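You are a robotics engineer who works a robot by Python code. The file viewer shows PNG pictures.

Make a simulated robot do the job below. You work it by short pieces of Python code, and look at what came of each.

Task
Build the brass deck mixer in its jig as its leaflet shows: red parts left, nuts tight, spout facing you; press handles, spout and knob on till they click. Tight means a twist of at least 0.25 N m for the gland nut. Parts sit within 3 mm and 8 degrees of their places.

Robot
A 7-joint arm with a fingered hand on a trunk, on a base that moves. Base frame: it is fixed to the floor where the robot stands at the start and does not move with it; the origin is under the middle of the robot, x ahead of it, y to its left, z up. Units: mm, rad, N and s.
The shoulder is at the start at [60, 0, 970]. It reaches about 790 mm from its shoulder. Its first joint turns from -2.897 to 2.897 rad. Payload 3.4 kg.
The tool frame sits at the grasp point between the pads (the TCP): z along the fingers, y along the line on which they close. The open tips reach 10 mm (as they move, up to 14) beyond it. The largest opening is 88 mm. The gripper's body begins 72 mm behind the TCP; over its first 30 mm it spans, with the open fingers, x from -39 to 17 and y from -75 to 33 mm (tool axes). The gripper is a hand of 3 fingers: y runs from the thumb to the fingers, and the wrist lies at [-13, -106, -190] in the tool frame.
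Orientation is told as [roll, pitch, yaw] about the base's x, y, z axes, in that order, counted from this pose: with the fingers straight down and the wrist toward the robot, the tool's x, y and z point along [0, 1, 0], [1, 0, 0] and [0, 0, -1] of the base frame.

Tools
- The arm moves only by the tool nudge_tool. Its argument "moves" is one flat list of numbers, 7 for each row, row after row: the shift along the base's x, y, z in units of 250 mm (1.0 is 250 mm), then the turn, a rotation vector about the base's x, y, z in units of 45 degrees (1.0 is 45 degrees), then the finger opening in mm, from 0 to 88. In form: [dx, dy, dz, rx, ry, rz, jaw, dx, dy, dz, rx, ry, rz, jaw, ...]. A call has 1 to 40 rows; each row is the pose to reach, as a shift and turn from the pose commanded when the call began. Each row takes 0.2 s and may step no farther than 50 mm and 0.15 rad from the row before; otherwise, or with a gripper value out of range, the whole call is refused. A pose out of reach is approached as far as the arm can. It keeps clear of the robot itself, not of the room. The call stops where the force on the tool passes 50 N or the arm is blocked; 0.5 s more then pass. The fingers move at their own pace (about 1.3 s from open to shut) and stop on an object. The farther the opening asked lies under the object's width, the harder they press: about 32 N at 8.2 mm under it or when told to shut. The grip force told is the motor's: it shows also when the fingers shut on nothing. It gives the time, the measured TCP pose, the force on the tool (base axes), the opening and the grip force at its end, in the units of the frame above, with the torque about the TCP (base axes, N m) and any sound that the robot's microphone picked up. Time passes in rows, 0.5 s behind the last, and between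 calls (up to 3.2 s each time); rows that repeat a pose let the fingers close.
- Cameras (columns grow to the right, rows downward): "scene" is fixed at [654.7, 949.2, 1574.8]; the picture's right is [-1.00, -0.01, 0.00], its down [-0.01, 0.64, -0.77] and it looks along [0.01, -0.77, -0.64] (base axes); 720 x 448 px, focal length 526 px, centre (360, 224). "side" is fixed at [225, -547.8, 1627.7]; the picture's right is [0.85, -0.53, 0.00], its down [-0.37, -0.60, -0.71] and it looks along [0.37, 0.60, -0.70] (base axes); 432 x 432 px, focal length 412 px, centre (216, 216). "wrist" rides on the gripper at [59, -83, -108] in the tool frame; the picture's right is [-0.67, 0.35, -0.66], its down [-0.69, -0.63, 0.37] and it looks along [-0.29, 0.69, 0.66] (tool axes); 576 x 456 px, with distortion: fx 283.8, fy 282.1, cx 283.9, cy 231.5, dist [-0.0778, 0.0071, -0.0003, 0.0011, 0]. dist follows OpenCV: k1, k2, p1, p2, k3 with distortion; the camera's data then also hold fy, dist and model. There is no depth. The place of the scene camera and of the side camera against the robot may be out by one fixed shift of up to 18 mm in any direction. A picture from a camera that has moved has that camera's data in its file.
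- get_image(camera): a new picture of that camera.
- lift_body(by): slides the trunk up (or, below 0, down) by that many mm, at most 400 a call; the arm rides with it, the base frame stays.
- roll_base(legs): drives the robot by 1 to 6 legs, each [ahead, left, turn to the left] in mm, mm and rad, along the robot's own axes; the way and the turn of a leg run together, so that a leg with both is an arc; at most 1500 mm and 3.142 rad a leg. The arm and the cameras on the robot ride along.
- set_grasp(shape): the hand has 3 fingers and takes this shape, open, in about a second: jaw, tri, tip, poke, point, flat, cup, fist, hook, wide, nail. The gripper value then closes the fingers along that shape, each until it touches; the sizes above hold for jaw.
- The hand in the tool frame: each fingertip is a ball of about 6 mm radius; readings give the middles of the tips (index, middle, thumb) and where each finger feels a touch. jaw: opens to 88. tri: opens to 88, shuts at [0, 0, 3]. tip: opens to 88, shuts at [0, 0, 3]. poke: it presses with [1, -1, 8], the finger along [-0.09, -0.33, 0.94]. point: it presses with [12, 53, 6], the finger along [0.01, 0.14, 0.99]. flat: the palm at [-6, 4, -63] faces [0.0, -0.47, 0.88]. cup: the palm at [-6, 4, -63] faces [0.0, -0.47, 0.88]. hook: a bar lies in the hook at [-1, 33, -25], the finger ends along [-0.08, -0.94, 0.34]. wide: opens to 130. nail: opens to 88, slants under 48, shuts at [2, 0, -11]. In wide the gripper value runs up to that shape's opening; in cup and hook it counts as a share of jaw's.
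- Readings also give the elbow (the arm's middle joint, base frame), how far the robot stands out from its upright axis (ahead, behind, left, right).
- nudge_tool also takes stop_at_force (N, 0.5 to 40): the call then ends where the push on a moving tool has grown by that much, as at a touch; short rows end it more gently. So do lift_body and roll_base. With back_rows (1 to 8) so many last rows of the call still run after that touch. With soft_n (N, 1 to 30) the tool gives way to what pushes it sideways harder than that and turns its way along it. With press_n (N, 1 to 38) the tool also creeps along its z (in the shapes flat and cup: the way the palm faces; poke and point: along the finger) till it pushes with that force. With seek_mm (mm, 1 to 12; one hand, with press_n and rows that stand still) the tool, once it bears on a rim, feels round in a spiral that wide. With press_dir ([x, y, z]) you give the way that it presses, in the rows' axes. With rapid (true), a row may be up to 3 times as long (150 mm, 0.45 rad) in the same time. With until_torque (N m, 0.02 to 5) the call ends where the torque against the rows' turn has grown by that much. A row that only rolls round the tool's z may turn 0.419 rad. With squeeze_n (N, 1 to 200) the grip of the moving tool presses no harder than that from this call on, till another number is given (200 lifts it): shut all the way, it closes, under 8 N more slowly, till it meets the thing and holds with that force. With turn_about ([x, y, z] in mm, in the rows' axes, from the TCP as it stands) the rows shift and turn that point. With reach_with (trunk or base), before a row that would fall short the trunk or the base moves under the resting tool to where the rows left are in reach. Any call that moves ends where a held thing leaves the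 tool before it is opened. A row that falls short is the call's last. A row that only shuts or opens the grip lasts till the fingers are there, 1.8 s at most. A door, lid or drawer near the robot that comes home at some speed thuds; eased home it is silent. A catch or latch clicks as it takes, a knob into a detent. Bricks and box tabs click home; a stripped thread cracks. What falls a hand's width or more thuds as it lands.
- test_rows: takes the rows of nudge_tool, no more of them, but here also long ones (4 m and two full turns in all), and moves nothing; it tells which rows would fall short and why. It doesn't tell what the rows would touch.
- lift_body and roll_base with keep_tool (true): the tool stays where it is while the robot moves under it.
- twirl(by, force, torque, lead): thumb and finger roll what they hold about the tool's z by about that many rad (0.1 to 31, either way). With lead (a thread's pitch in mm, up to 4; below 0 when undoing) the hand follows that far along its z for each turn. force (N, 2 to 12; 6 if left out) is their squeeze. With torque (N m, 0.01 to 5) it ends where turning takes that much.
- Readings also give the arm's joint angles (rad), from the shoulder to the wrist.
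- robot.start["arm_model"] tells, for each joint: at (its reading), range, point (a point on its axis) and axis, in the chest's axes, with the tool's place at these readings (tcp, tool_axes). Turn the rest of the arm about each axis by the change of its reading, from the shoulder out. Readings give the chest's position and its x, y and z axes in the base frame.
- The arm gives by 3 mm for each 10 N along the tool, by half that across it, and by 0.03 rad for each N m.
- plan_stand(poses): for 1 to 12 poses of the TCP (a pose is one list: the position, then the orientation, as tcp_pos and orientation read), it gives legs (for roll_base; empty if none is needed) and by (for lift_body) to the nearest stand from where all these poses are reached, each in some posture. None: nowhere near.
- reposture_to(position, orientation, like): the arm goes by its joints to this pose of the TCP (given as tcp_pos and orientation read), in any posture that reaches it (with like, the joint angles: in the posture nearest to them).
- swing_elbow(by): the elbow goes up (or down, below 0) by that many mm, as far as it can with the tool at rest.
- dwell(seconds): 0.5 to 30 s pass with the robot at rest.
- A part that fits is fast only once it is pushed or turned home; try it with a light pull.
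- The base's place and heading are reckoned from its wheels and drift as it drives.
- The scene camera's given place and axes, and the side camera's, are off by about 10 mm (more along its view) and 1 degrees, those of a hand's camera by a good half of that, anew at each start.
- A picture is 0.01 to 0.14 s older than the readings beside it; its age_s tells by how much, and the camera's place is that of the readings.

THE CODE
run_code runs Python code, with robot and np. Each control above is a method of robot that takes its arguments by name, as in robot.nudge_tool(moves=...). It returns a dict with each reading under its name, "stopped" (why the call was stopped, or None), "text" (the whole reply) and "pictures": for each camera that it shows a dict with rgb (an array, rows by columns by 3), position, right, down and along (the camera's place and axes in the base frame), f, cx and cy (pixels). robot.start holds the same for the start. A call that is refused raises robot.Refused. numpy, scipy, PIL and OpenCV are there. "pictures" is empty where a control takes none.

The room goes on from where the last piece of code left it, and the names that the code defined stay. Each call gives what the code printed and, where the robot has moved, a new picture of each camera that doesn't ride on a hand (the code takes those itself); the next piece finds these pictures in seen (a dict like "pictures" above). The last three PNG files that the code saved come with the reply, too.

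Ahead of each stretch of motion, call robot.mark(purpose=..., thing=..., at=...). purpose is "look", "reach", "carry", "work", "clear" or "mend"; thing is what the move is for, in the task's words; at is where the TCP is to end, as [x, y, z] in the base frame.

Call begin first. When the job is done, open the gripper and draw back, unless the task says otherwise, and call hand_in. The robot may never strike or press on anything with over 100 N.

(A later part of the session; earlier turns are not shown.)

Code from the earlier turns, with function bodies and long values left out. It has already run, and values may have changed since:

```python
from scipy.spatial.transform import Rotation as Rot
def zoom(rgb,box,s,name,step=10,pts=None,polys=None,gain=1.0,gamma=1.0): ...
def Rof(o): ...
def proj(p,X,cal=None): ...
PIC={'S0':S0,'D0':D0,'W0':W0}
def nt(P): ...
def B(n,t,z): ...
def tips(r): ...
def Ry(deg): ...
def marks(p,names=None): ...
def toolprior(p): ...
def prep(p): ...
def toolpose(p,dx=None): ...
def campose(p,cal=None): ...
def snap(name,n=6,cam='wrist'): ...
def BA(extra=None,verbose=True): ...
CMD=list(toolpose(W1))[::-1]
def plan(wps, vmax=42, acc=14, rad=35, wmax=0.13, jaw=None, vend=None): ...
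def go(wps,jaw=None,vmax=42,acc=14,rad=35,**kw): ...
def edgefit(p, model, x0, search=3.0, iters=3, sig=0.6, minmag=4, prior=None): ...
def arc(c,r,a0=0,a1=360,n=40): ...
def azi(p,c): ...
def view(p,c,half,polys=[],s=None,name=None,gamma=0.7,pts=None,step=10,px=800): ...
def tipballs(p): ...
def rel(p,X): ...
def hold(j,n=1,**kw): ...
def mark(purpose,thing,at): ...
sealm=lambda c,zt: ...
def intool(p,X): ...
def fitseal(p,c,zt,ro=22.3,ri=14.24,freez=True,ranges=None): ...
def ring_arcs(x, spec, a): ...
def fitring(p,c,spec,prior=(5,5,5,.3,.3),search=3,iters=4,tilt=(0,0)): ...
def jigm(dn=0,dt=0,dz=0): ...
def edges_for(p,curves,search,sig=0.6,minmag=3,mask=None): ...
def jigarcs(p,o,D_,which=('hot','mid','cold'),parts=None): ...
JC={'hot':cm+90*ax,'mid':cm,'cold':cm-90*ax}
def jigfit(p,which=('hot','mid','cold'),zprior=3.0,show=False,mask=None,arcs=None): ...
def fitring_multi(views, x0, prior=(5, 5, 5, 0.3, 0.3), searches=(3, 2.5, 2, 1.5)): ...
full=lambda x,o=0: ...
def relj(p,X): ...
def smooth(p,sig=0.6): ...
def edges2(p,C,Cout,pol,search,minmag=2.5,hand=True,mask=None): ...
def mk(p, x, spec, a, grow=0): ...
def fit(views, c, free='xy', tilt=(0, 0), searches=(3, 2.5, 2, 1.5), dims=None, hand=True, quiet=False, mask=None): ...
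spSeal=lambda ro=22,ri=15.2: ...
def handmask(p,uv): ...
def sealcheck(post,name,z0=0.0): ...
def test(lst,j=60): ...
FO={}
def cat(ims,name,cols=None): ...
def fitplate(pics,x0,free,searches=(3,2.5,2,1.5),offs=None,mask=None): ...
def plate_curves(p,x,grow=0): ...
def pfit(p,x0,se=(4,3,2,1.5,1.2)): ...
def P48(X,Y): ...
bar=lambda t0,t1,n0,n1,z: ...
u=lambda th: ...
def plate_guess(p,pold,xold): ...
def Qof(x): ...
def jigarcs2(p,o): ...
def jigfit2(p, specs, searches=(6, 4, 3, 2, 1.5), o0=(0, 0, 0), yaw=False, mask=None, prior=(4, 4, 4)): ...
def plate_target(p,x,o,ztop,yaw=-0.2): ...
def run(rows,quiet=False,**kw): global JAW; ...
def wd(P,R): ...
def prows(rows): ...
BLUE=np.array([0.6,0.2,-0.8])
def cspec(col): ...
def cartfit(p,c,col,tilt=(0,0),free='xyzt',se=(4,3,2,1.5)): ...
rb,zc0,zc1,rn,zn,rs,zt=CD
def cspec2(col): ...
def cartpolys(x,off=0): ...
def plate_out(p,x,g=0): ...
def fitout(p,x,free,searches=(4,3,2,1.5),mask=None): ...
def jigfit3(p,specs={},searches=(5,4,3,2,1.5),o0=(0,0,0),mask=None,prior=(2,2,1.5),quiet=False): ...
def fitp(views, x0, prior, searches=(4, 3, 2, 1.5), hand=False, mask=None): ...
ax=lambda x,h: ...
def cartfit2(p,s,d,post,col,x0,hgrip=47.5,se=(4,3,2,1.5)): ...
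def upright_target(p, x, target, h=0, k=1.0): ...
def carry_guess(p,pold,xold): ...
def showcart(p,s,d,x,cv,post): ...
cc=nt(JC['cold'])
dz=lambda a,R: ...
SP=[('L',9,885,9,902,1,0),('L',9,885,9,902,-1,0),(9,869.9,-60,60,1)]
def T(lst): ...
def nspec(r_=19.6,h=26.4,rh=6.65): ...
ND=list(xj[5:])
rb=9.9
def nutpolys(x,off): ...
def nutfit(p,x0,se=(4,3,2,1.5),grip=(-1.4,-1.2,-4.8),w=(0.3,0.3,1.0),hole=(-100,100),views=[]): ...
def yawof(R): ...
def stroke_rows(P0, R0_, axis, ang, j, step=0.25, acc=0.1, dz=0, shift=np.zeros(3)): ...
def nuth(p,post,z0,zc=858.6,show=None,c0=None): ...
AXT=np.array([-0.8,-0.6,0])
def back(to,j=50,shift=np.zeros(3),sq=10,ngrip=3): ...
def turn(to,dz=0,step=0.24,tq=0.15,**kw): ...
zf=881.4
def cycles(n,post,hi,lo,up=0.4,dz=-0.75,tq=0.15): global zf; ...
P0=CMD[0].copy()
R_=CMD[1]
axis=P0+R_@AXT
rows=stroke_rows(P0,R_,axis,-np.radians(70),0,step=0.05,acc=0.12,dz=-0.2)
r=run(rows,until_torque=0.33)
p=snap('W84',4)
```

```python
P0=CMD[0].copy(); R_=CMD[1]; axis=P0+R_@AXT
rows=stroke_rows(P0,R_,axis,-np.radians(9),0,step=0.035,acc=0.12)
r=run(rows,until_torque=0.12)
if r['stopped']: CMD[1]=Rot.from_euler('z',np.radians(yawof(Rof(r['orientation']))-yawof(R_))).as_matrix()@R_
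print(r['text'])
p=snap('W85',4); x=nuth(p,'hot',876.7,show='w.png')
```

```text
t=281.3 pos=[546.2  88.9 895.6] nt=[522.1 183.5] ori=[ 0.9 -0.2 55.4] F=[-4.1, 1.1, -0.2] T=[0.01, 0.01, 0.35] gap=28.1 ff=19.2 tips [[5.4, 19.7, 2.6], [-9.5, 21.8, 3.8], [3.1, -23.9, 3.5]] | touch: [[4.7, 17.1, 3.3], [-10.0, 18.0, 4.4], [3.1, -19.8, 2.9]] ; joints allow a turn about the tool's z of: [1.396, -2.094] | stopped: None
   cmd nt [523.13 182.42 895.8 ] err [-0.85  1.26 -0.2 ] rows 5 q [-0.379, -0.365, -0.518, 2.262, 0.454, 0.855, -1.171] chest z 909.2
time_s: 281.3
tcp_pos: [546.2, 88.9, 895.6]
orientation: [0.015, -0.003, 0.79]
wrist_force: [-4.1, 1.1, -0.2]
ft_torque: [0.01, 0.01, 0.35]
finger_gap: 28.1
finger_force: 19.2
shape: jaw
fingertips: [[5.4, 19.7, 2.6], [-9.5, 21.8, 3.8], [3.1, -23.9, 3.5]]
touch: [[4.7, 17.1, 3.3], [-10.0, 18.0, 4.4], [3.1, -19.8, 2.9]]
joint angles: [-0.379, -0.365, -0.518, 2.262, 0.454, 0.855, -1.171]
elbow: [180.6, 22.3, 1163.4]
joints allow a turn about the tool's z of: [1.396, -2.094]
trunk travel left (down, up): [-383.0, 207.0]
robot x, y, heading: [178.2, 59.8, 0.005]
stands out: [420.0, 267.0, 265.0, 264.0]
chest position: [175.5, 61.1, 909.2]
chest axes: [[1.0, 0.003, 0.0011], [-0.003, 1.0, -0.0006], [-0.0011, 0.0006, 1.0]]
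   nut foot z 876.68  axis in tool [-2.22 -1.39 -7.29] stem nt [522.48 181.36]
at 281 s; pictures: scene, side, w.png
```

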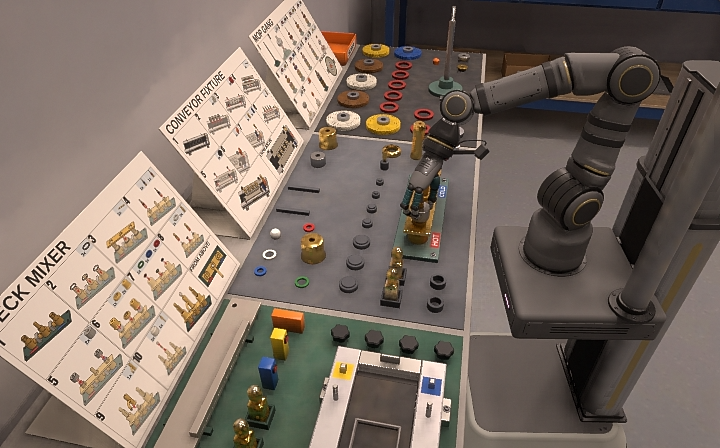

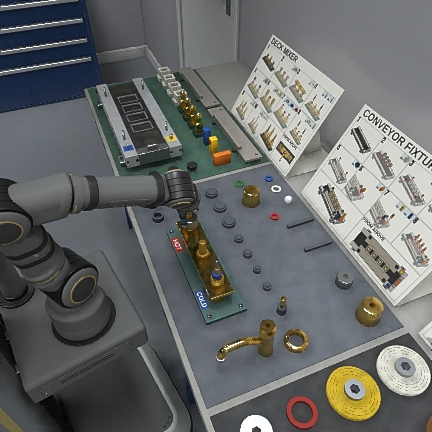

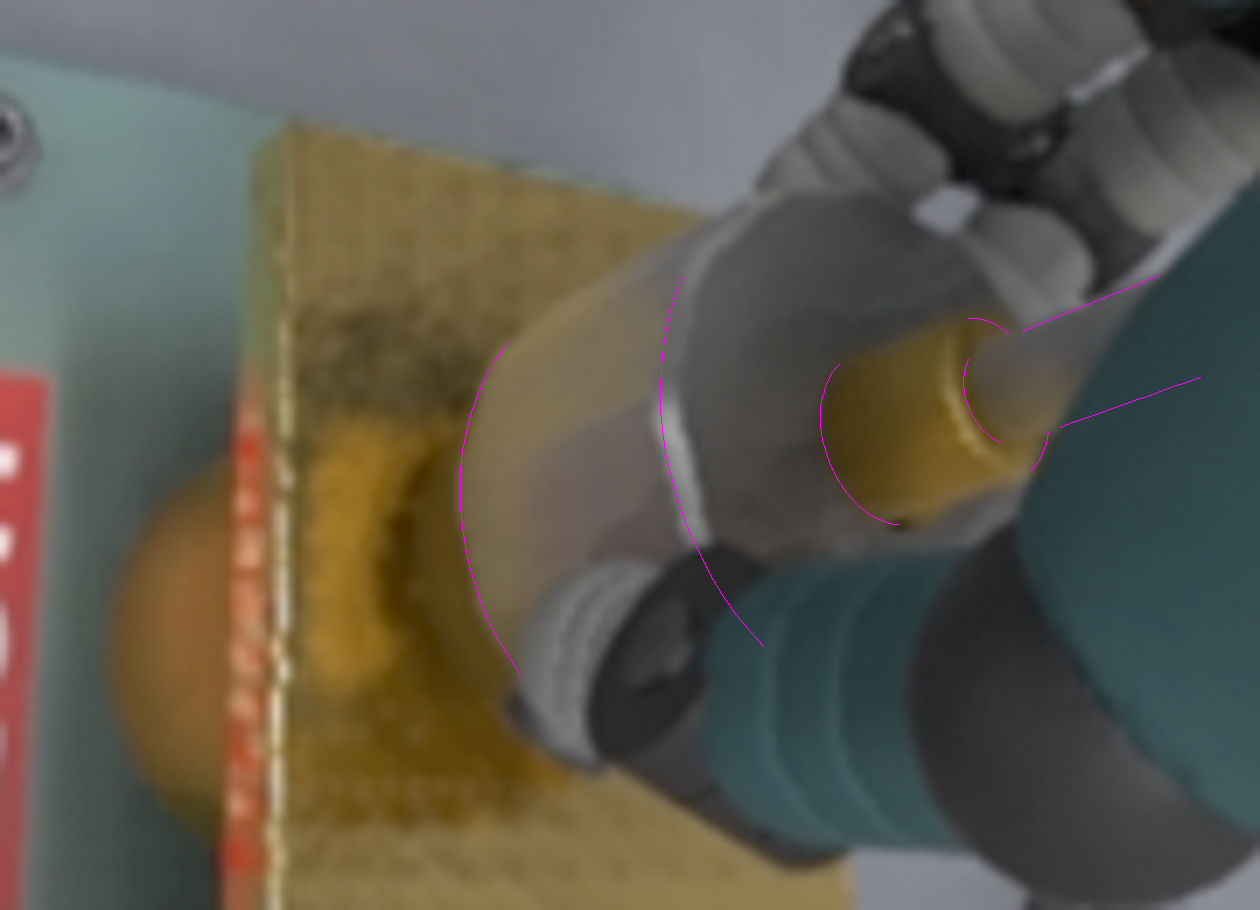

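```python
mark("clear","gland nut",B(545,170,945))
pc=CMD[0].copy(); Rc=CMD[1]; xt=Rc[:,0]
rows=[(pc,Rc,52),(pc+[0,0,8],Rc,54),(pc+[0,0,25]-3*xt,Rc,54),(pc+[0,0,42]-12*xt,Rc,54),(pc+[0,0,50]-22*xt,Rc,54)]
r=run(rows)
PIC['W86']=snap('W86',4)
nA=(817.4,-74.2)
mark("reach","gland nut",B(*nA,826))
rows=plan([(B(680,70,935),Ry(22),60),(B(nA[0]-8,nA[1]+4,868),Ry(-10),25),(B(nA[0]+1,nA[1]+1.5,842),Ry(-12))],vmax=44,acc=13,jaw=56,wmax=0.14)
prows(rows); test([(r_[0],r_[1]) for r_ in rows]+[(B(nA[0]+1,nA[1]+1.5,824),Ry(-12))])
```

```text
t=284.7 pos=[564.3  72.2 945.8] nt=[542.8 170.3] ori=[ 0.8 -0.3 54.8] F=[0.1, 0.3, -0.8] T=[-0.03, -0.02, -0.02] gap=54.1 ff=0.2 tips [[5.5, 32.3, 2.8], [-8.6, 32.5, 4.2], [0.0, -32.4, 3.8]] | joints allow a turn about the tool's z of: [3.142, -1.571] | stopped: None
   cmd nt [541.25 169.94 945.58] err [1.61 0.04 0.22] rows 5 q [-0.36, -0.326, -0.527, 2.065, 0.429, 1.012, -1.112] chest z 909.2
[548.2 164.9 945. ] yaw 53.8 j 56 wd 278
[564.7 153.1 943.8] yaw 49.8 j 56 wd 289
[590.1 134.8 941.9] yaw 43.7 j 56 wd 306
[620.9 112.6 939.5] yaw 36.2 j 56 wd 328
[651.7  89.8 936.4] yaw 28.8 j 56 wd 352
[681.9  64.4 929.7] yaw 21.4 j 56 wd 377
[710.3  37.  919.1] yaw 14.5 j 56 wd 403
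[736.5   8.7 905.7] yaw 8.0 j 56 wd 429
[762.7 -19.6 892.2] yaw 1.6 j 56 wd 456
[788.8 -47.8 878.7] yaw -4.9 j 56 wd 485
[804.5 -64.  867.7] yaw -10.2 j 56 wd 502
[815.2 -71.6 850.5] yaw -11.4 j 56 wd 514
[818.4 -72.7 842. ] yaw -12.0 j 56 wd 517
every row is in reach
at 285 s; pictures: scene, side
```

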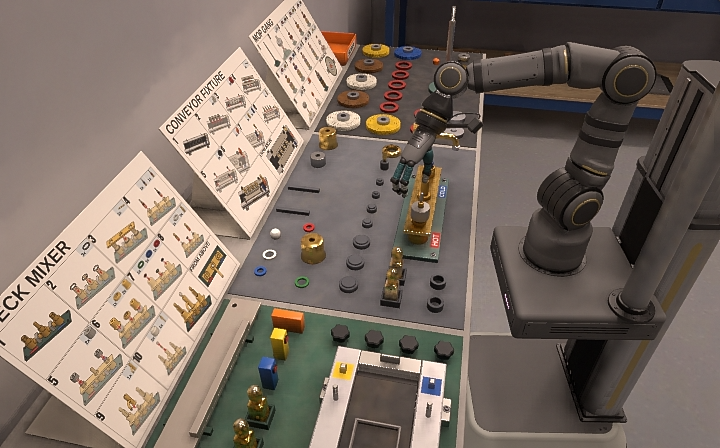

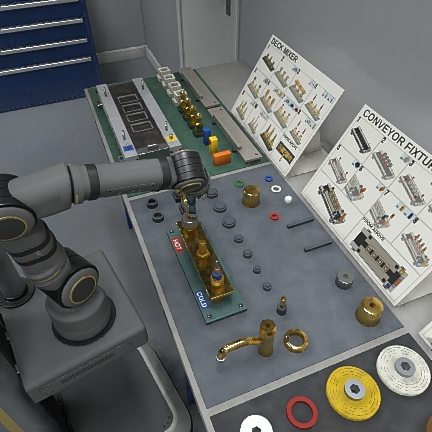

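```python
r=run(rows)
p=snap('W87')
xn,cn=fit([(p,nspec(*ND))],B(*nA,803.6),'xy',searches=(6,5,4,3,2),hand=True)
xn2,cn=fit([(p,nspec(*ND))],xn[:3],'xyz',searches=(3,2),hand=True)
zoom(p['rgb'],(170,190,370,350),6,'w.png',step=0,gamma=0.7,polys=[proj(p,C) for C in cn[0]])
```

```text
t=287.8 pos=[ 795.2 -214.8  842.3] nt=[820.6 -71.7] ori=[  0.3  -0.4 -12.7] F=[-0.4, 0.7, 0.1] T=[0.0, 0.02, 0.06] gap=55.8 ff=0.1 tips [[5.7, 34.1, 2.4], [-8.6, 32.5, 4.2], [-0.1, -33.4, 3.4]] | joints allow a turn about the tool's z of: [1.047, -0.698] | stopped: None
   cmd nt [818.4 -72.7 842. ] err [2.32 0.61 0.3 ] rows 13 q [0.129, 0.887, -0.726, 1.03, 0.845, 0.799, -0.482] chest z 909.3
fit nt [819.76 -75.6  803.6 ]  in tool [-3.93 -0.02 37.91]  res 0.59 n 112
fit nt [818.28 -74.29 806.32]  in tool [-2.96 -1.73 35.18]  res 0.16 n 115
at 288 s; pictures: scene, side, w.png
```

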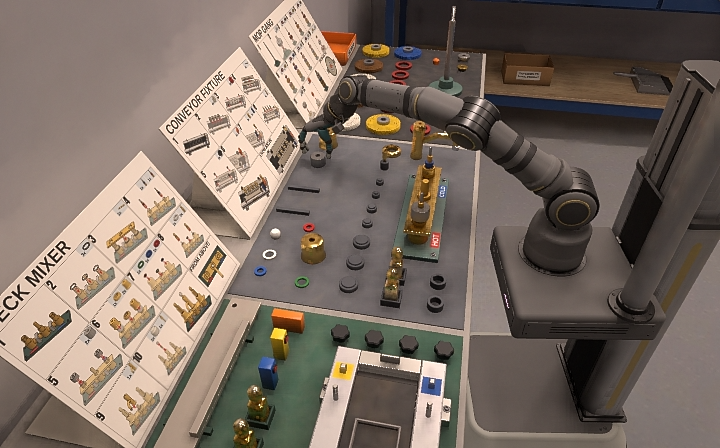

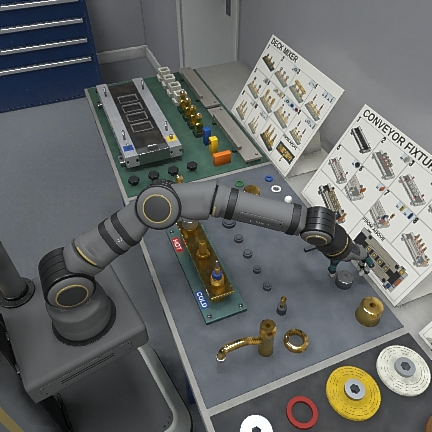

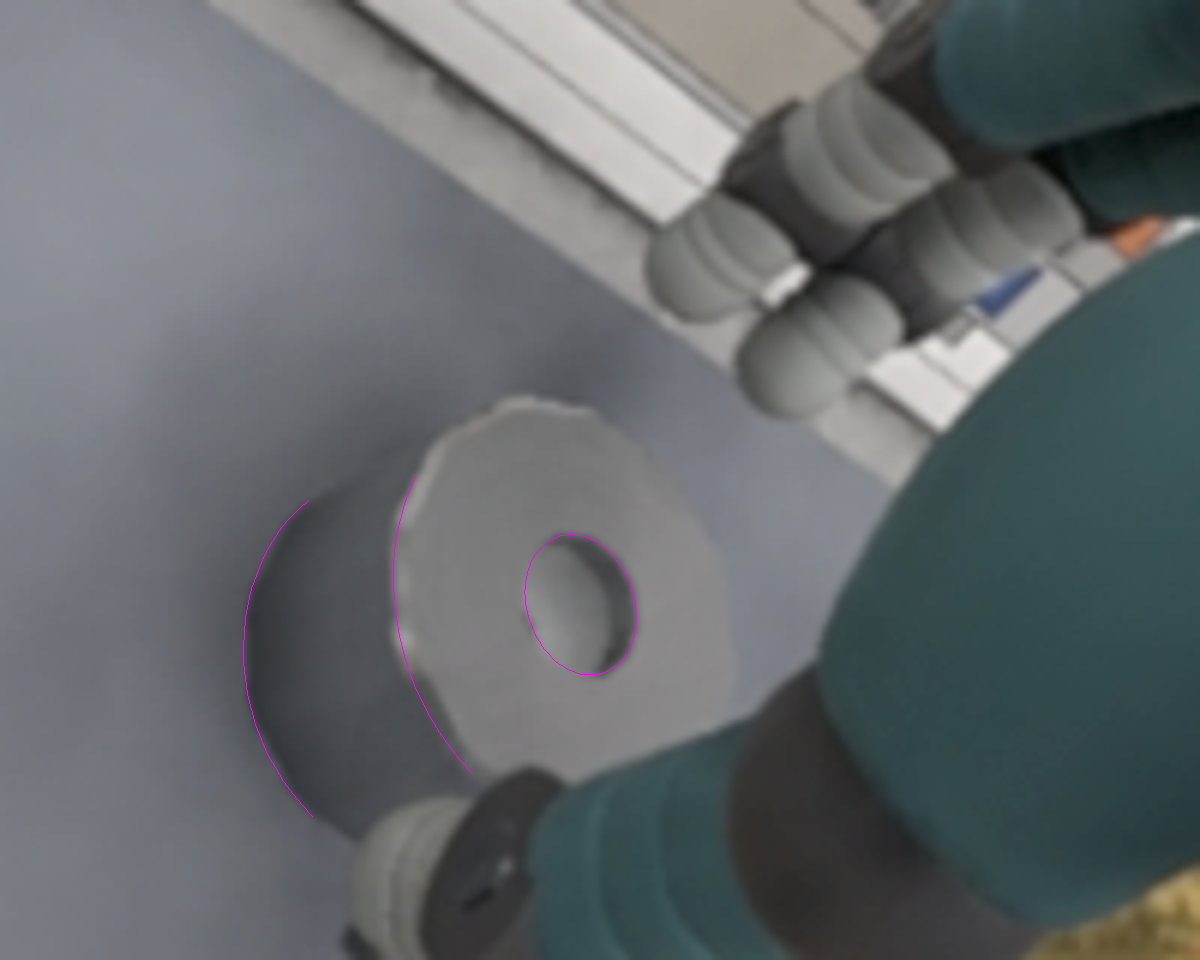

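```python
Rt,tt=toolpose(p); Rd=Ry(-12); Rc=Rd@Rt.T@CMD[1]
xm=(xn[:3]+xn2[:3])/2
Pd=rel(p,xm+[0,0,ND[1]-6.8]-Rd@np.array([-1.0,-0.9,3.0])); print(nt(Pd))
r=go([(Pd,Rc)],jaw=lambda u:56-9*u,vmax=10,acc=5)
r=hold(0,4,squeeze_n=10)
p=snap('W88'); Rt,tt=toolpose(p)
x88,cn=nutfit(p,np.array(list(tt+Rt@[-1.2,-1.0,21])+[0,0]),hole=(0,360),w=(0.3,0.3,0.3))
zoom(p['rgb'],(190,190,370,330),6,'w.png',step=0,gamma=0.7,polys=[proj(p,C) for C in cn[0]])
n0=nt(CMD[0]); Rc=CMD[1]; Y0=112
Ph=JC['cold']+[0,0,946]-Ry(Y0)@np.array([-1.2,-0.8,0])
rows=[(CMD[0]+[0,0,3],Rc,0)]
c0=CMD[0]; CMD[0]=rows[-1][0]
rows+=plan([(B(n0[0]-12,n0[1]+3,872),Ry(-4),30),(B(660,-25,968),Ry(55),60),(Ph+[0,0,30],Ry(Y0-2),10),(Ph+[0,0,12],Ry(Y0))],vmax=42,acc=12,jaw=0,wmax=0.147); CMD[0]=c0
rows+=[(Ph+[0,0,4],Ry(Y0),0),(Ph,Ry(Y0),0)]
prows(rows); test([(r_[0],r_[1]) for r_ in rows],0)
```

```text
[818.16 -74.98 827.54]
t=289.1 pos=[ 792.5 -218.   826. ] nt=[818.5 -75.3] ori=[  0.1   0.  -12.2] F=[-0.2, 0.5, -0.8] T=[0.01, 0.01, -0.01] gap=45.7 ff=0.1 tips [[5.1, 29.3, 3.4], [-8.7, 29.1, 4.1], [0.3, -29.6, 2.6]] | joints allow a turn about the tool's z of: [1.047, -0.698] | stopped: None
   cmd nt [818.16 -74.98 827.54] err [ 0.25 -0.39 -1.54] rows 3 q [0.143, 0.901, -0.703, 1.045, 0.855, 0.773, -0.515] chest z 909.3
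t=291.6 pos=[ 792.  -217.8  826. ] nt=[818.  -75.2] ori=[  0.1   0.  -12.2] F=[-0.3, 0.3, -0.3] T=[0.02, 0.0, 0.01] gap=33.8 ff=10.3 tips [[6.1, 22.1, 3.5], [-9.4, 22.4, 4.0], [0.1, -24.4, 2.2]] | mean force: [-0.01, -0.16, -0.07] ; touch: [[4.8, 18.6, 2.7], [-7.0, 19.4, 4.0], [-0.1, -19.7, 1.2]] ; joints allow a turn about the tool's z of: [1.047, -0.698] | stopped: None
   cmd nt [818.16 -74.98 827.54] err [-0.25 -0.19 -1.54] rows 4 q [0.141, 0.897, -0.703, 1.051, 0.855, 0.771, -0.518] chest z 909.3
fitp nt [818.11 -74.05 806.12] tilt(nt) [-1.05 -0.02] in tool [ 0.47 -1.08 19.52] res 0.14 n 140 prior [ 0.54 -0.09 -0.48 -0.02 -0.14]
[818.2 -75.  830.5] yaw -11.3 j 0 wd 519
[815.5 -74.3 839.8] yaw -9.7 j 0 wd 517
[807.1 -72.  861.1] yaw -6.1 j 0 wd 510
[792.3 -67.5 879.9] yaw -0.4 j 0 wd 498
[776.5 -62.4 891.5] yaw 8.0 j 0 wd 490
[755.7 -55.8 905.1] yaw 16.4 j 0 wd 479
[735.  -49.1 918.8] yaw 24.7 j 0 wd 470
[714.2 -42.4 932.4] yaw 33.1 j 0 wd 463
[693.5 -35.9 945.2] yaw 41.5 j 0 wd 456
[673.1 -30.  955. ] yaw 49.9 j 0 wd 451
[652.3 -24.6 962.5] yaw 58.3 j 0 wd 446
[630.8 -19.4 967.8] yaw 66.7 j 0 wd 440
[609.6 -14.7 970.8] yaw 75.0 j 0 wd 434
[588.5 -10.3 972.1] yaw 83.4 j 0 wd 428
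[567.4  -6.  973.4] yaw 91.8 j 0 wd 420
[546.3  -1.6 974.6] yaw 100.2 j 0 wd 411
[529.3   1.9 975.4] yaw 107.3 j 0 wd 403
[521.6   3.4 967.7] yaw 110.9 j 0 wd 399
[521.5   3.5 958. ] yaw 112.0 j 0 wd 400
[521.5   3.5 950. ] yaw 112.0 j 0 wd 400
[521.5   3.5 946. ] yaw 112.0 j 0 wd 400
every row is in reach
at 292 s; pictures: scene, side, w.png
```

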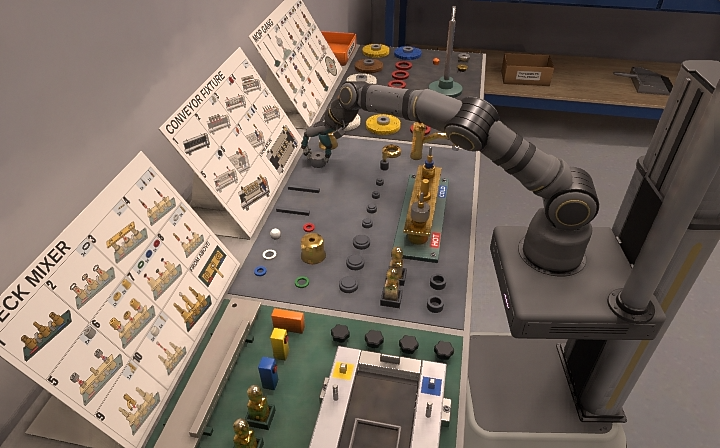

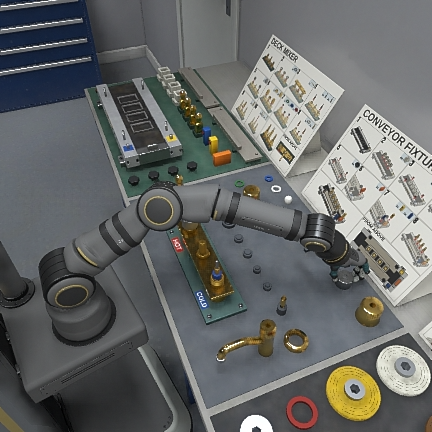

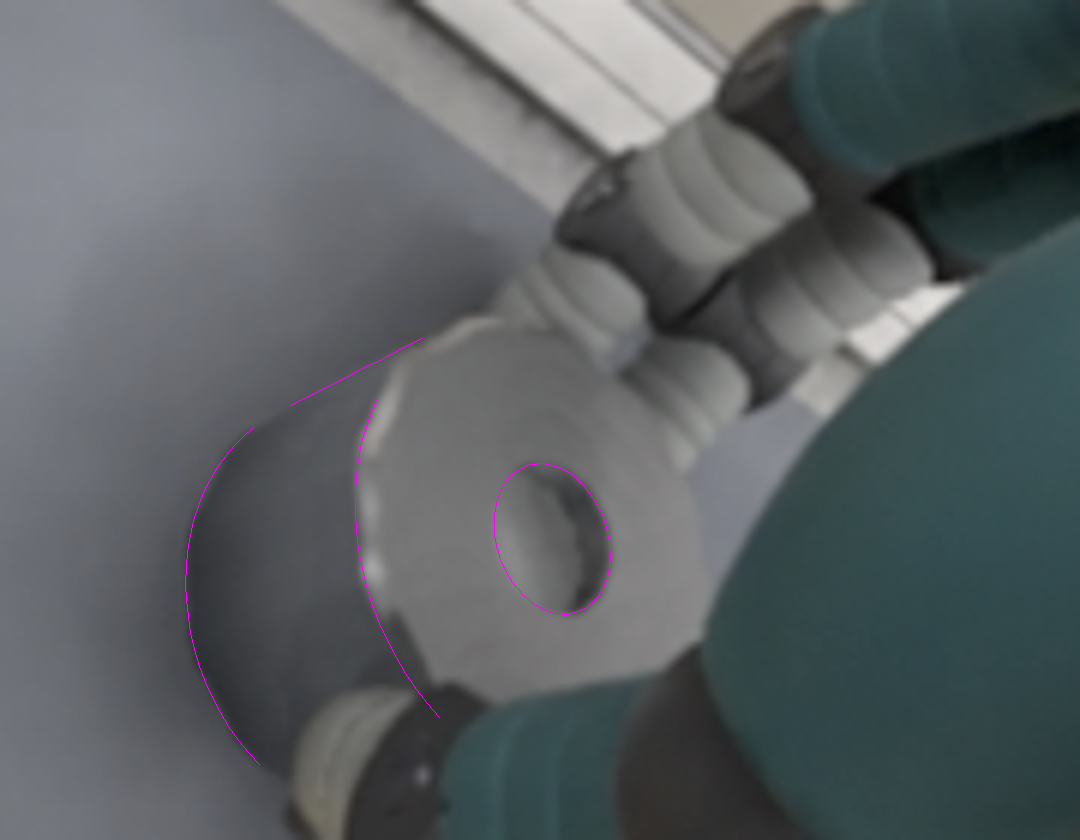

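```python
mark("carry","gland nut",B(cc[0],cc[1],902))
r=run(rows)
p=snap('W89'); s=snap('S11',8,'scene'); d=snap('D11',8,'side')
o,cvj=jigfit3(p,{'mid':SP})
xc,cvc=fit([(p,[(rb,zc0+0.3,-70,70,BLUE),('L',rb,zc0+2,rb,zc1-2,1,BLUE),('L',rb,zc0+2,rb,zc1-2,-1,BLUE),(rn,zc1,-60,60,-BLUE)])],p['post']['cold']+[0,0,858.6],'xy',searches=(4,3,2,1.5),hand=False)
print('cart rel post',nt(xc[:3]-p['post']['cold']))
Rt,tt=toolpose(p)
x89,cn=nutfit(p,np.array(list(tt+Rt@[-0.2,-0.8,20.2])+[0,0]),hole=(0,360),grip=(-0.3,-0.8,-5.3))
print('nut foot rel post',nt(x89[:3]-p['post']['cold']),'top',nt(ax(x89,ND[1])-p['post']['cold']),'top in tool',intool(p,ax(x89,ND[1])))
zoom(p['rgb'],(60,150,400,420),4,'w.png',step=0,gamma=0.7,polys=[proj(p,C) for C in cn[0]+cvc[0]+cvj])
cat([view(q,x89[:3],55,px=750,step=0,polys=nutpolys(x89,FO['cold',q['cam']]-o[:3])) for q in (s,d)],'a.png')
```

```text
t=296.3 pos=[513.9 -86.2 947.6] nt=[521.1   5.5] ori=[  0.3  -0.6 111.1] F=[0.5, -0.4, -1.3] T=[-0.02, -0.03, 0.01] gap=32.4 ff=9.8 tips [[5.2, 22.3, 4.5], [-9.3, 22.4, 3.1], [1.0, -24.3, 2.6]] | touch: [[5.1, 18.7, 3.1], [-7.7, 17.8, 3.3], [-0.3, -20.1, 3.2]] ; joints allow a turn about the tool's z of: [4.887, -0.349] | stopped: None
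   cmd nt [521.54   3.47 946.  ] err [-0.13  2.05  1.6 ] rows 21 q [0.386, 0.227, -0.346, 1.538, 0.475, 1.92, -2.463] chest z 910.2
jig offset nt [-0.49 -0.27  0.47] yaw 0.04 res 0.13 n 88 tool rel. jig [520.98   5.77 946.71] cmd [521.54   3.47 946.  ]
fit nt [522.35   1.54 859.07]  in tool [-0.77 -5.43 88.04]  res 0.00 n 87
cart rel post [ -0.18  -1.35 858.6 ]
fitp nt [520.78   4.06 927.15] tilt(nt) [-0.22 -1.04] in tool [ 0.15 -1.69 20.01] res 0.22 n 150 prior [ 0.25 -0.29 -0.6   0.14 -0.06]
nut foot rel post [ -1.75   1.16 926.67] top [ -1.85   0.69 952.58] top in tool [ 0.55 -1.77 -5.9 ]
at 296 s; pictures: scene, side, w.png, a.png
```

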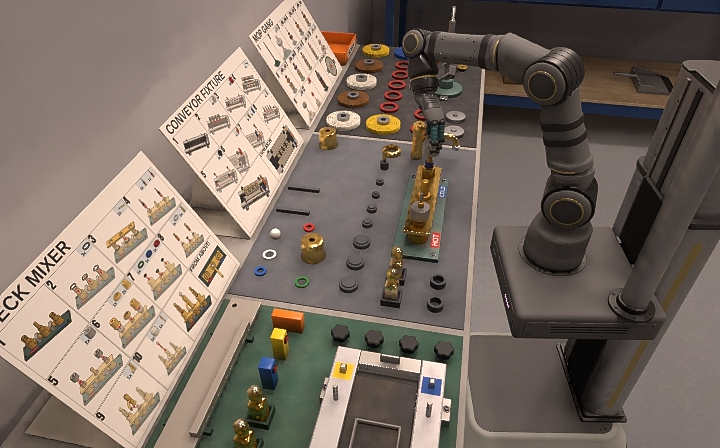

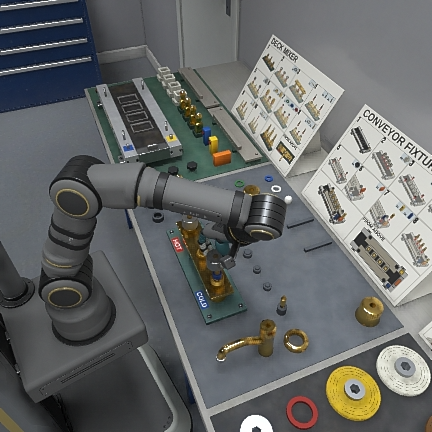

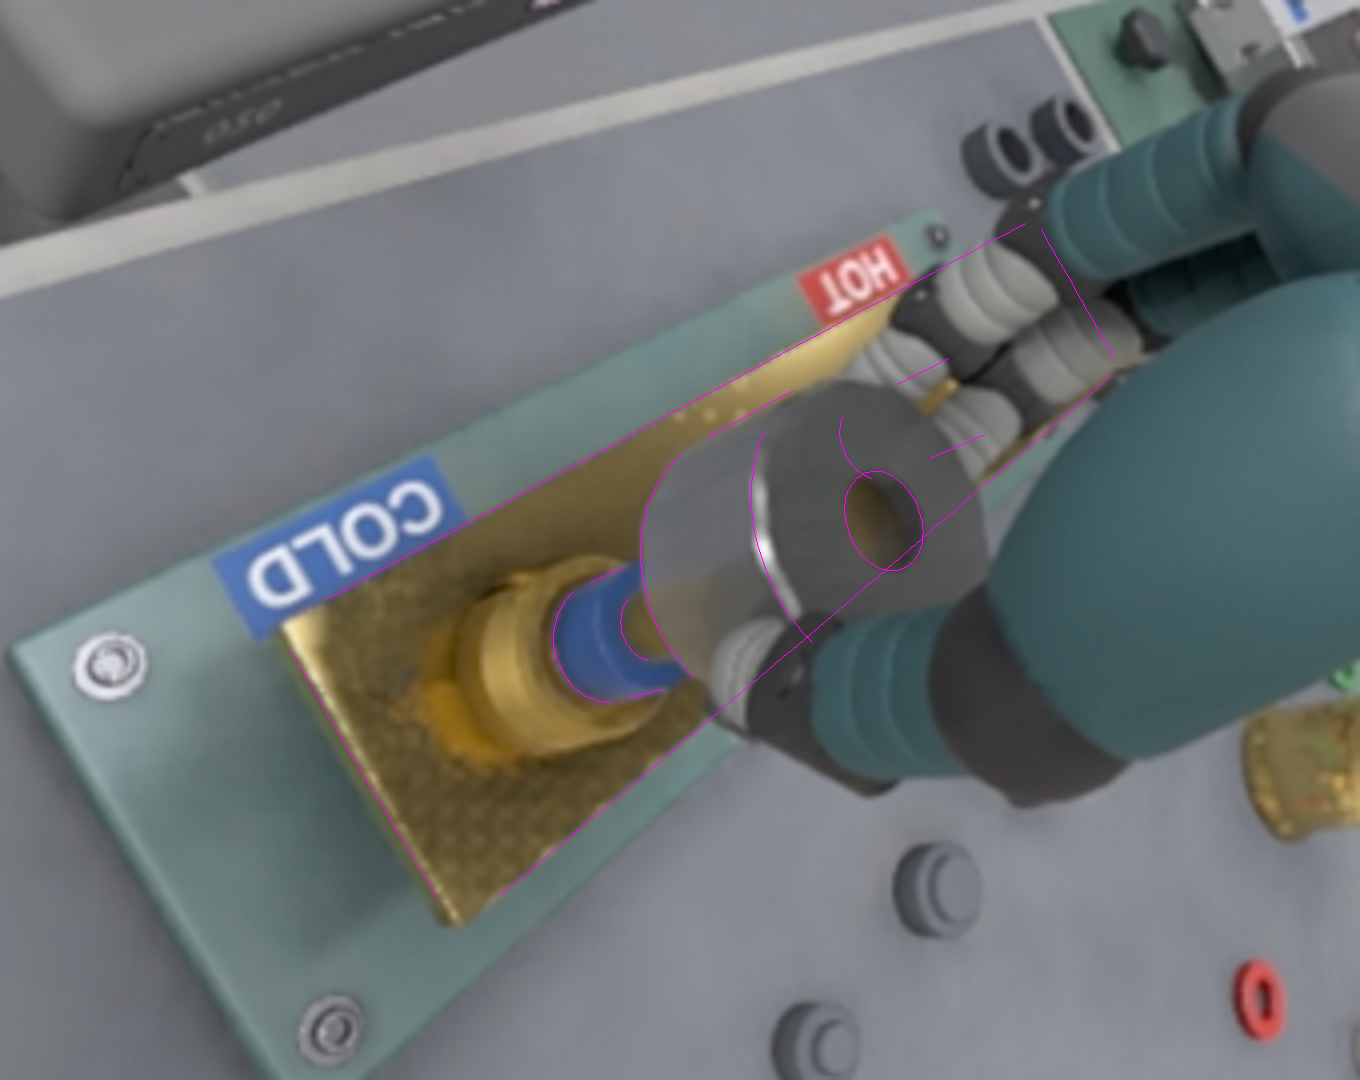

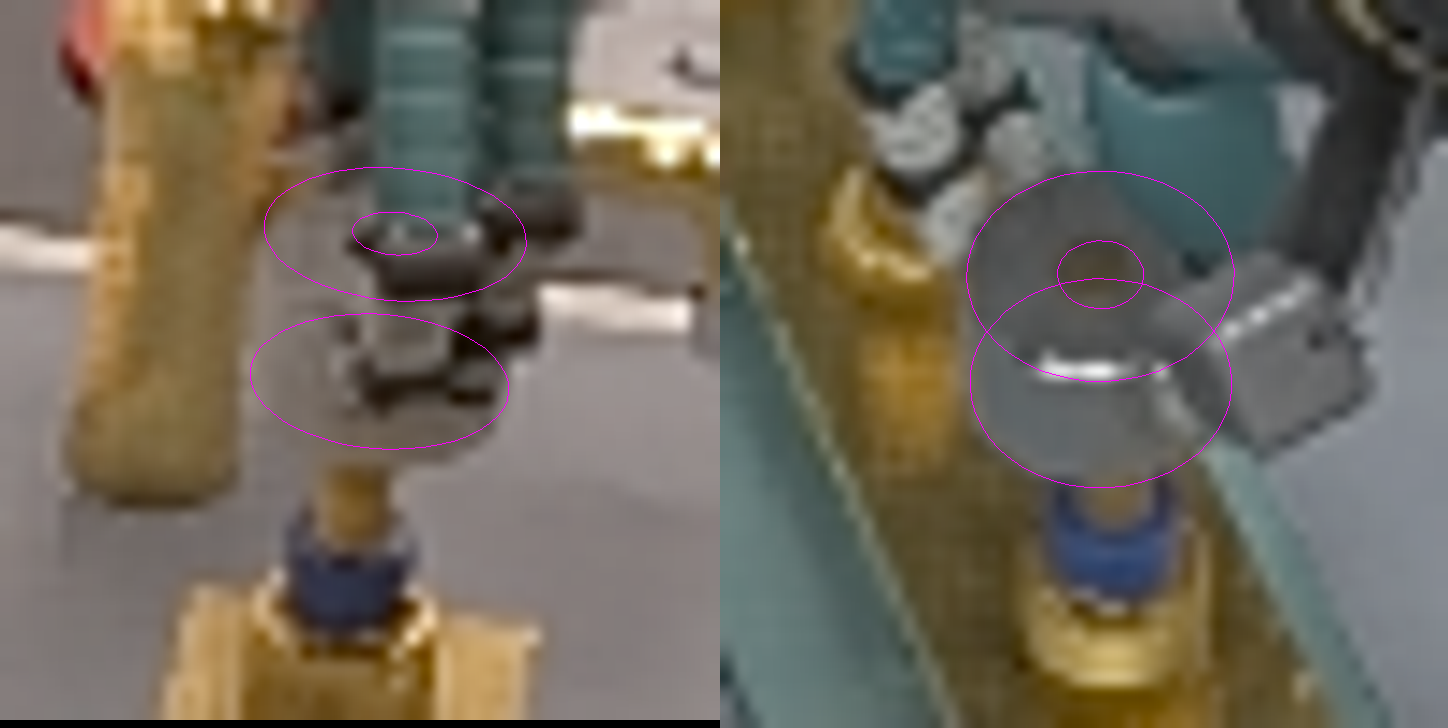

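```python
Pd=CMD[0]+B(1.6,-1.6,0); Rd=Rot.from_rotvec([-0.5*x89[3],-0.5*x89[4],0]).as_matrix()@CMD[1]
rows=[(Pd-[0,0,z],Rd,0) for z in (2,6,11,16,21,26,31,36,40,43,46,48.5)]
r=run(rows,stop_at_force=4); CMD[1]=Rd
p=snap('W90'); x=nuth(p,'cold',882.3,show='w.png')
o,cvj=jigfit3(p,{}); print('nut rel post',nt(x[:3]-p['post']['cold']))
```

```text
t=299.2 pos=[515.1 -89.9 904.5] nt=[522.9   2. ] ori=[  0.3  -0.1 111.1] F=[-2.1, -1.3, -0.8] T=[0.03, 0.0, -0.04] gap=32.3 ff=9.9 tips [[5.2, 22.3, 4.5], [-9.3, 22.4, 3.1], [1.0, -24.3, 2.6]] | touch: [[5.2, 18.3, 3.2], [-7.5, 18.6, 2.9], [0.2, -20.9, 2.6]] ; joints allow a turn about the tool's z of: [5.585, -0.698] ; stopped in row 12: the force on the tool changed by as much as was asked; the commanded pose now lies on the row's line, as far along as the tool got | stopped: stopped in row 12: the force on the tool changed by as much as was asked; the commanded pose now lies on the row's line, as far along as the tool got
   cmd nt [522.88   2.03 904.5 ] err [0. 0. 0.] rows 12 q [0.314, 0.264, -0.431, 1.63, 0.476, 1.813, -2.534] chest z 909.3
   nut foot z 882.56  axis in tool [ 0.04 -0.59 -4.06] stem nt [523.17   1.25]
jig offset nt [0.14 0.27 0.03] yaw 0.16 res 0.11 n 49 tool rel. jig [522.83   1.55 904.38] cmd [522.88   2.03 904.5 ]
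nut rel post [ -0.18  -2.19 882.52]
at 299 s; pictures: scene, side, w.png
```

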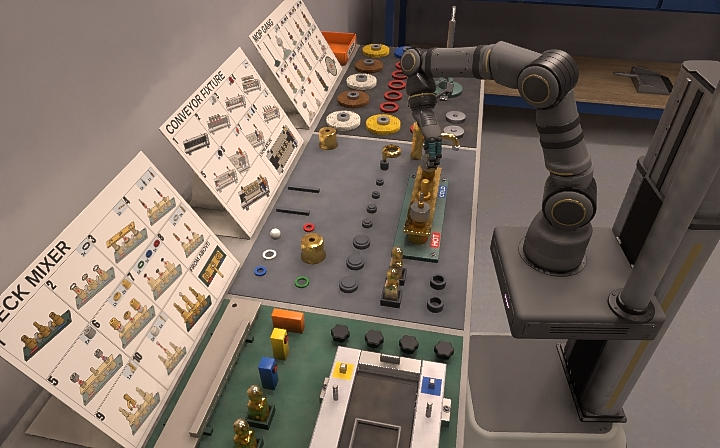

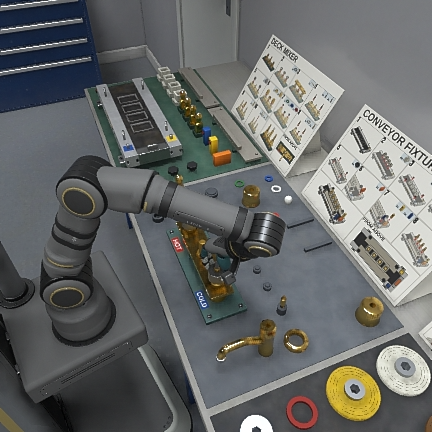

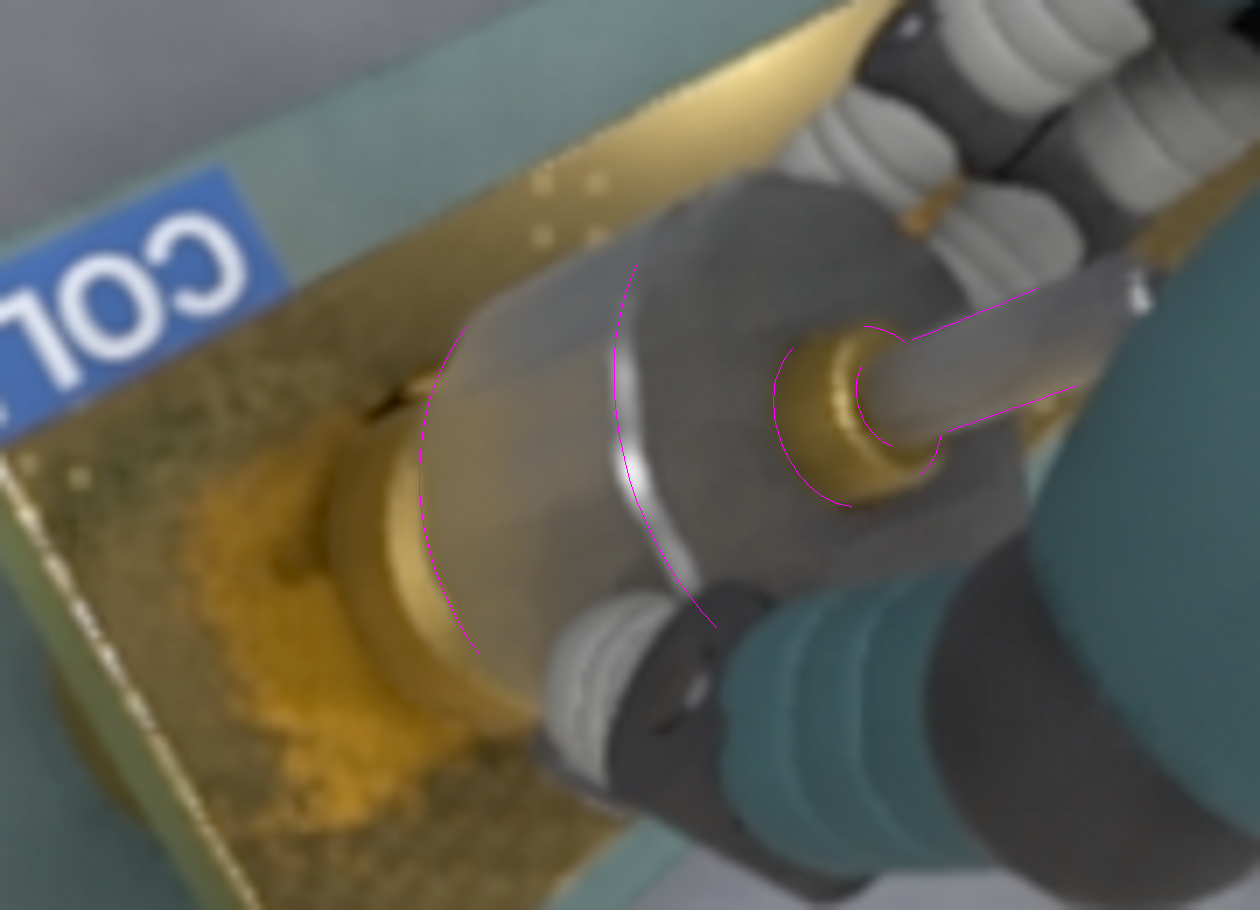

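```python
mark("work","gland nut (screw on, COLD post)",B(cc[0],cc[1],895))
AXT=np.array([-0.4,-0.7,0])
P0=CMD[0]+B(-0.3,-0.2,0); axis=P0+CMD[1]@AXT
rows=[(P0,CMD[1],0)]+stroke_rows(P0,CMD[1],axis,-np.radians(231),0,step=0.25)
test([(r_[0],r_[1]) for r_ in rows],0)
R_=CMD[1]
r=run(rows,press_n=4,until_torque=0.15)
if r['stopped']: CMD[1]=Rot.from_euler('z',np.radians(yawof(Rof(r['orientation']))-yawof(R_))).as_matrix()@R_
p=snap('W91',4); x=nuth(p,'cold',881.6,show='w.png')
```

```text
would fall short: row 15, 16, 17, 18, 19 (row 15: joint 6, 7 at its end (1 is at the shoulder); short by 2.0 mm and 1.78 rad; another posture of the arm reaches the last pose; with reach_with the robot looks for a place from which the rows are in reach)
t=303.6 pos=[516.2 -90.9 903. ] nt=[524.1   1.2] ori=[   0.7   -0.5 -119.9] F=[3.1, -1.8, 5.2] T=[0.03, -0.05, 0.08] gap=31.7 ff=9.8 tips [[4.4, 22.0, 3.1], [-9.3, 22.4, 3.1], [1.0, -24.3, 2.6]] | touch: [[4.2, 18.8, 3.2], [-6.6, 18.0, 3.3], [1.0, -20.3, 3.4]] ; joints allow a turn about the tool's z of: [1.571, -4.538] | stopped: None
   cmd nt [524.14   1.24 903.  ] err [0. 0. 0.] rows 19 q [1.97, -0.649, 1.419, 1.909, -0.01, 1.405, 1.67] chest z 909.4
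   nut foot z 881.24  axis in tool [-0.03 -0.06 -4.76] stem nt [524.08   1.54]
at 304 s; pictures: scene, side, w.png
```

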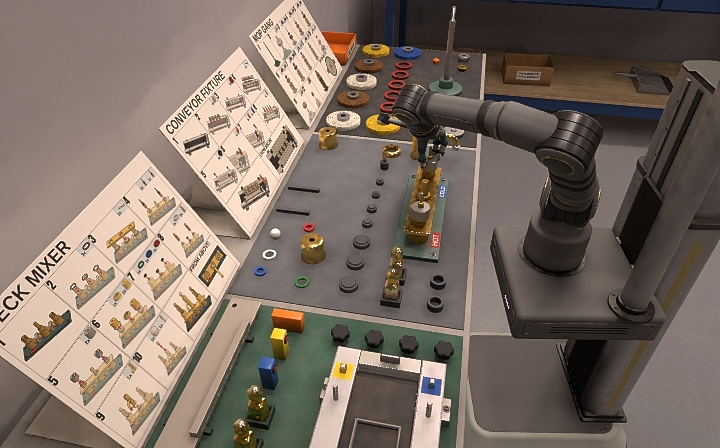

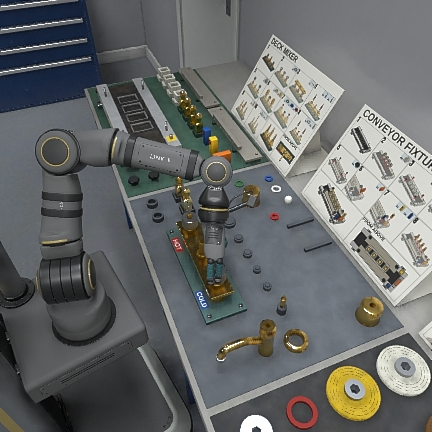

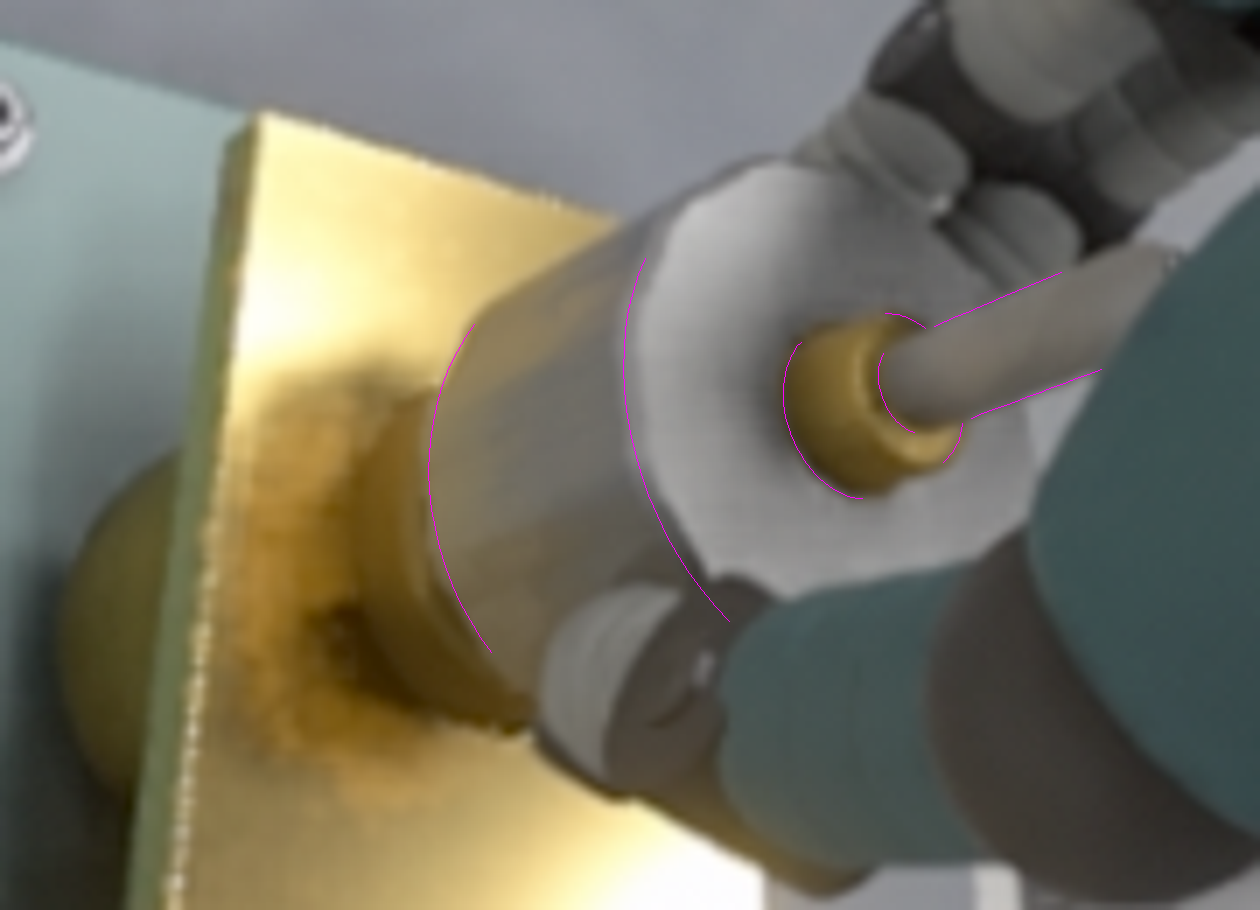

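```python
zf=881.2
CMD[0]=CMD[0]+B(0.2,0.3,0.0)
def cycles(n,post,hi,lo,up=0.4,dz=-0.75,tq=0.15):
    global zf
    for i in range(n):
        r=back(hi,shift=np.array([0,0,up]),ngrip=1)
        if r['stopped'] or 'out of reach' in r['text']: return r
        r=turn(lo,dz=dz,tq=tq,step=0.27)
        p=snap('tmp',3); x=nuth(p,post,zf+dz,show='w.png'); zf=x[2]
        if r['stopped'] or 'out of reach' in r['text'] or 'sound' in r['text']: return r
    return r
r=cycles(1,'cold',120,-115,up=-0.8,dz=-1.0)
```

```text
t=311.0 pos=[515.1 -90.1 899.8] nt=[522.9   1.8] ori=[  0.6  -0.2 119. ] F=[-1.5, 2.1, 2.4] T=[0.02, -0.01, 0.01] gap=30.8 ff=10.4 tips [[4.9, 21.8, 3.8], [-9.6, 21.0, 3.6], [-0.2, -25.1, 3.2]] | touch: [[4.0, 18.3, 3.6], [-6.8, 17.8, 4.0], [0.2, -20.6, 3.4]] ; joints allow a turn about the tool's z of: [5.76, -0.524] | stopped: None
   cmd nt [523.63   2.75 902.2 ] err [-0.87 -0.78 -2.4 ] rows 16 q [0.134, 0.328, -0.625, 1.599, 0.469, 1.871, -2.684] chest z 909.2
t=314.9 pos=[515.6 -91.7 898.8] nt=[523.7   0.3] ori=[   0.7   -0.3 -115.9] F=[-2.8, 0.1, 1.7] T=[-0.02, 0.05, 0.07] gap=33.1 ff=9.8 tips [[6.1, 21.9, 2.9], [-9.6, 21.0, 3.6], [0.3, -25.5, 2.0]] | touch: [[5.1, 18.1, 2.8], [-7.7, 17.8, 4.0], [0.0, -20.8, 2.0]] ; joints allow a turn about the tool's z of: [1.745, -4.538] | stopped: None
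   cmd nt [524.4    1.54 901.2 ] err [-0.91 -1.05 -2.4 ] rows 17 q [1.887, -0.52, 1.426, 1.948, -0.134, 1.36, 1.735] chest z 909.1
   nut foot z 880.36  axis in tool [ 0.63 -0.84 -7.8 ] stem nt [523.9    1.44]
at 315 s; pictures: scene, side, w.png
```

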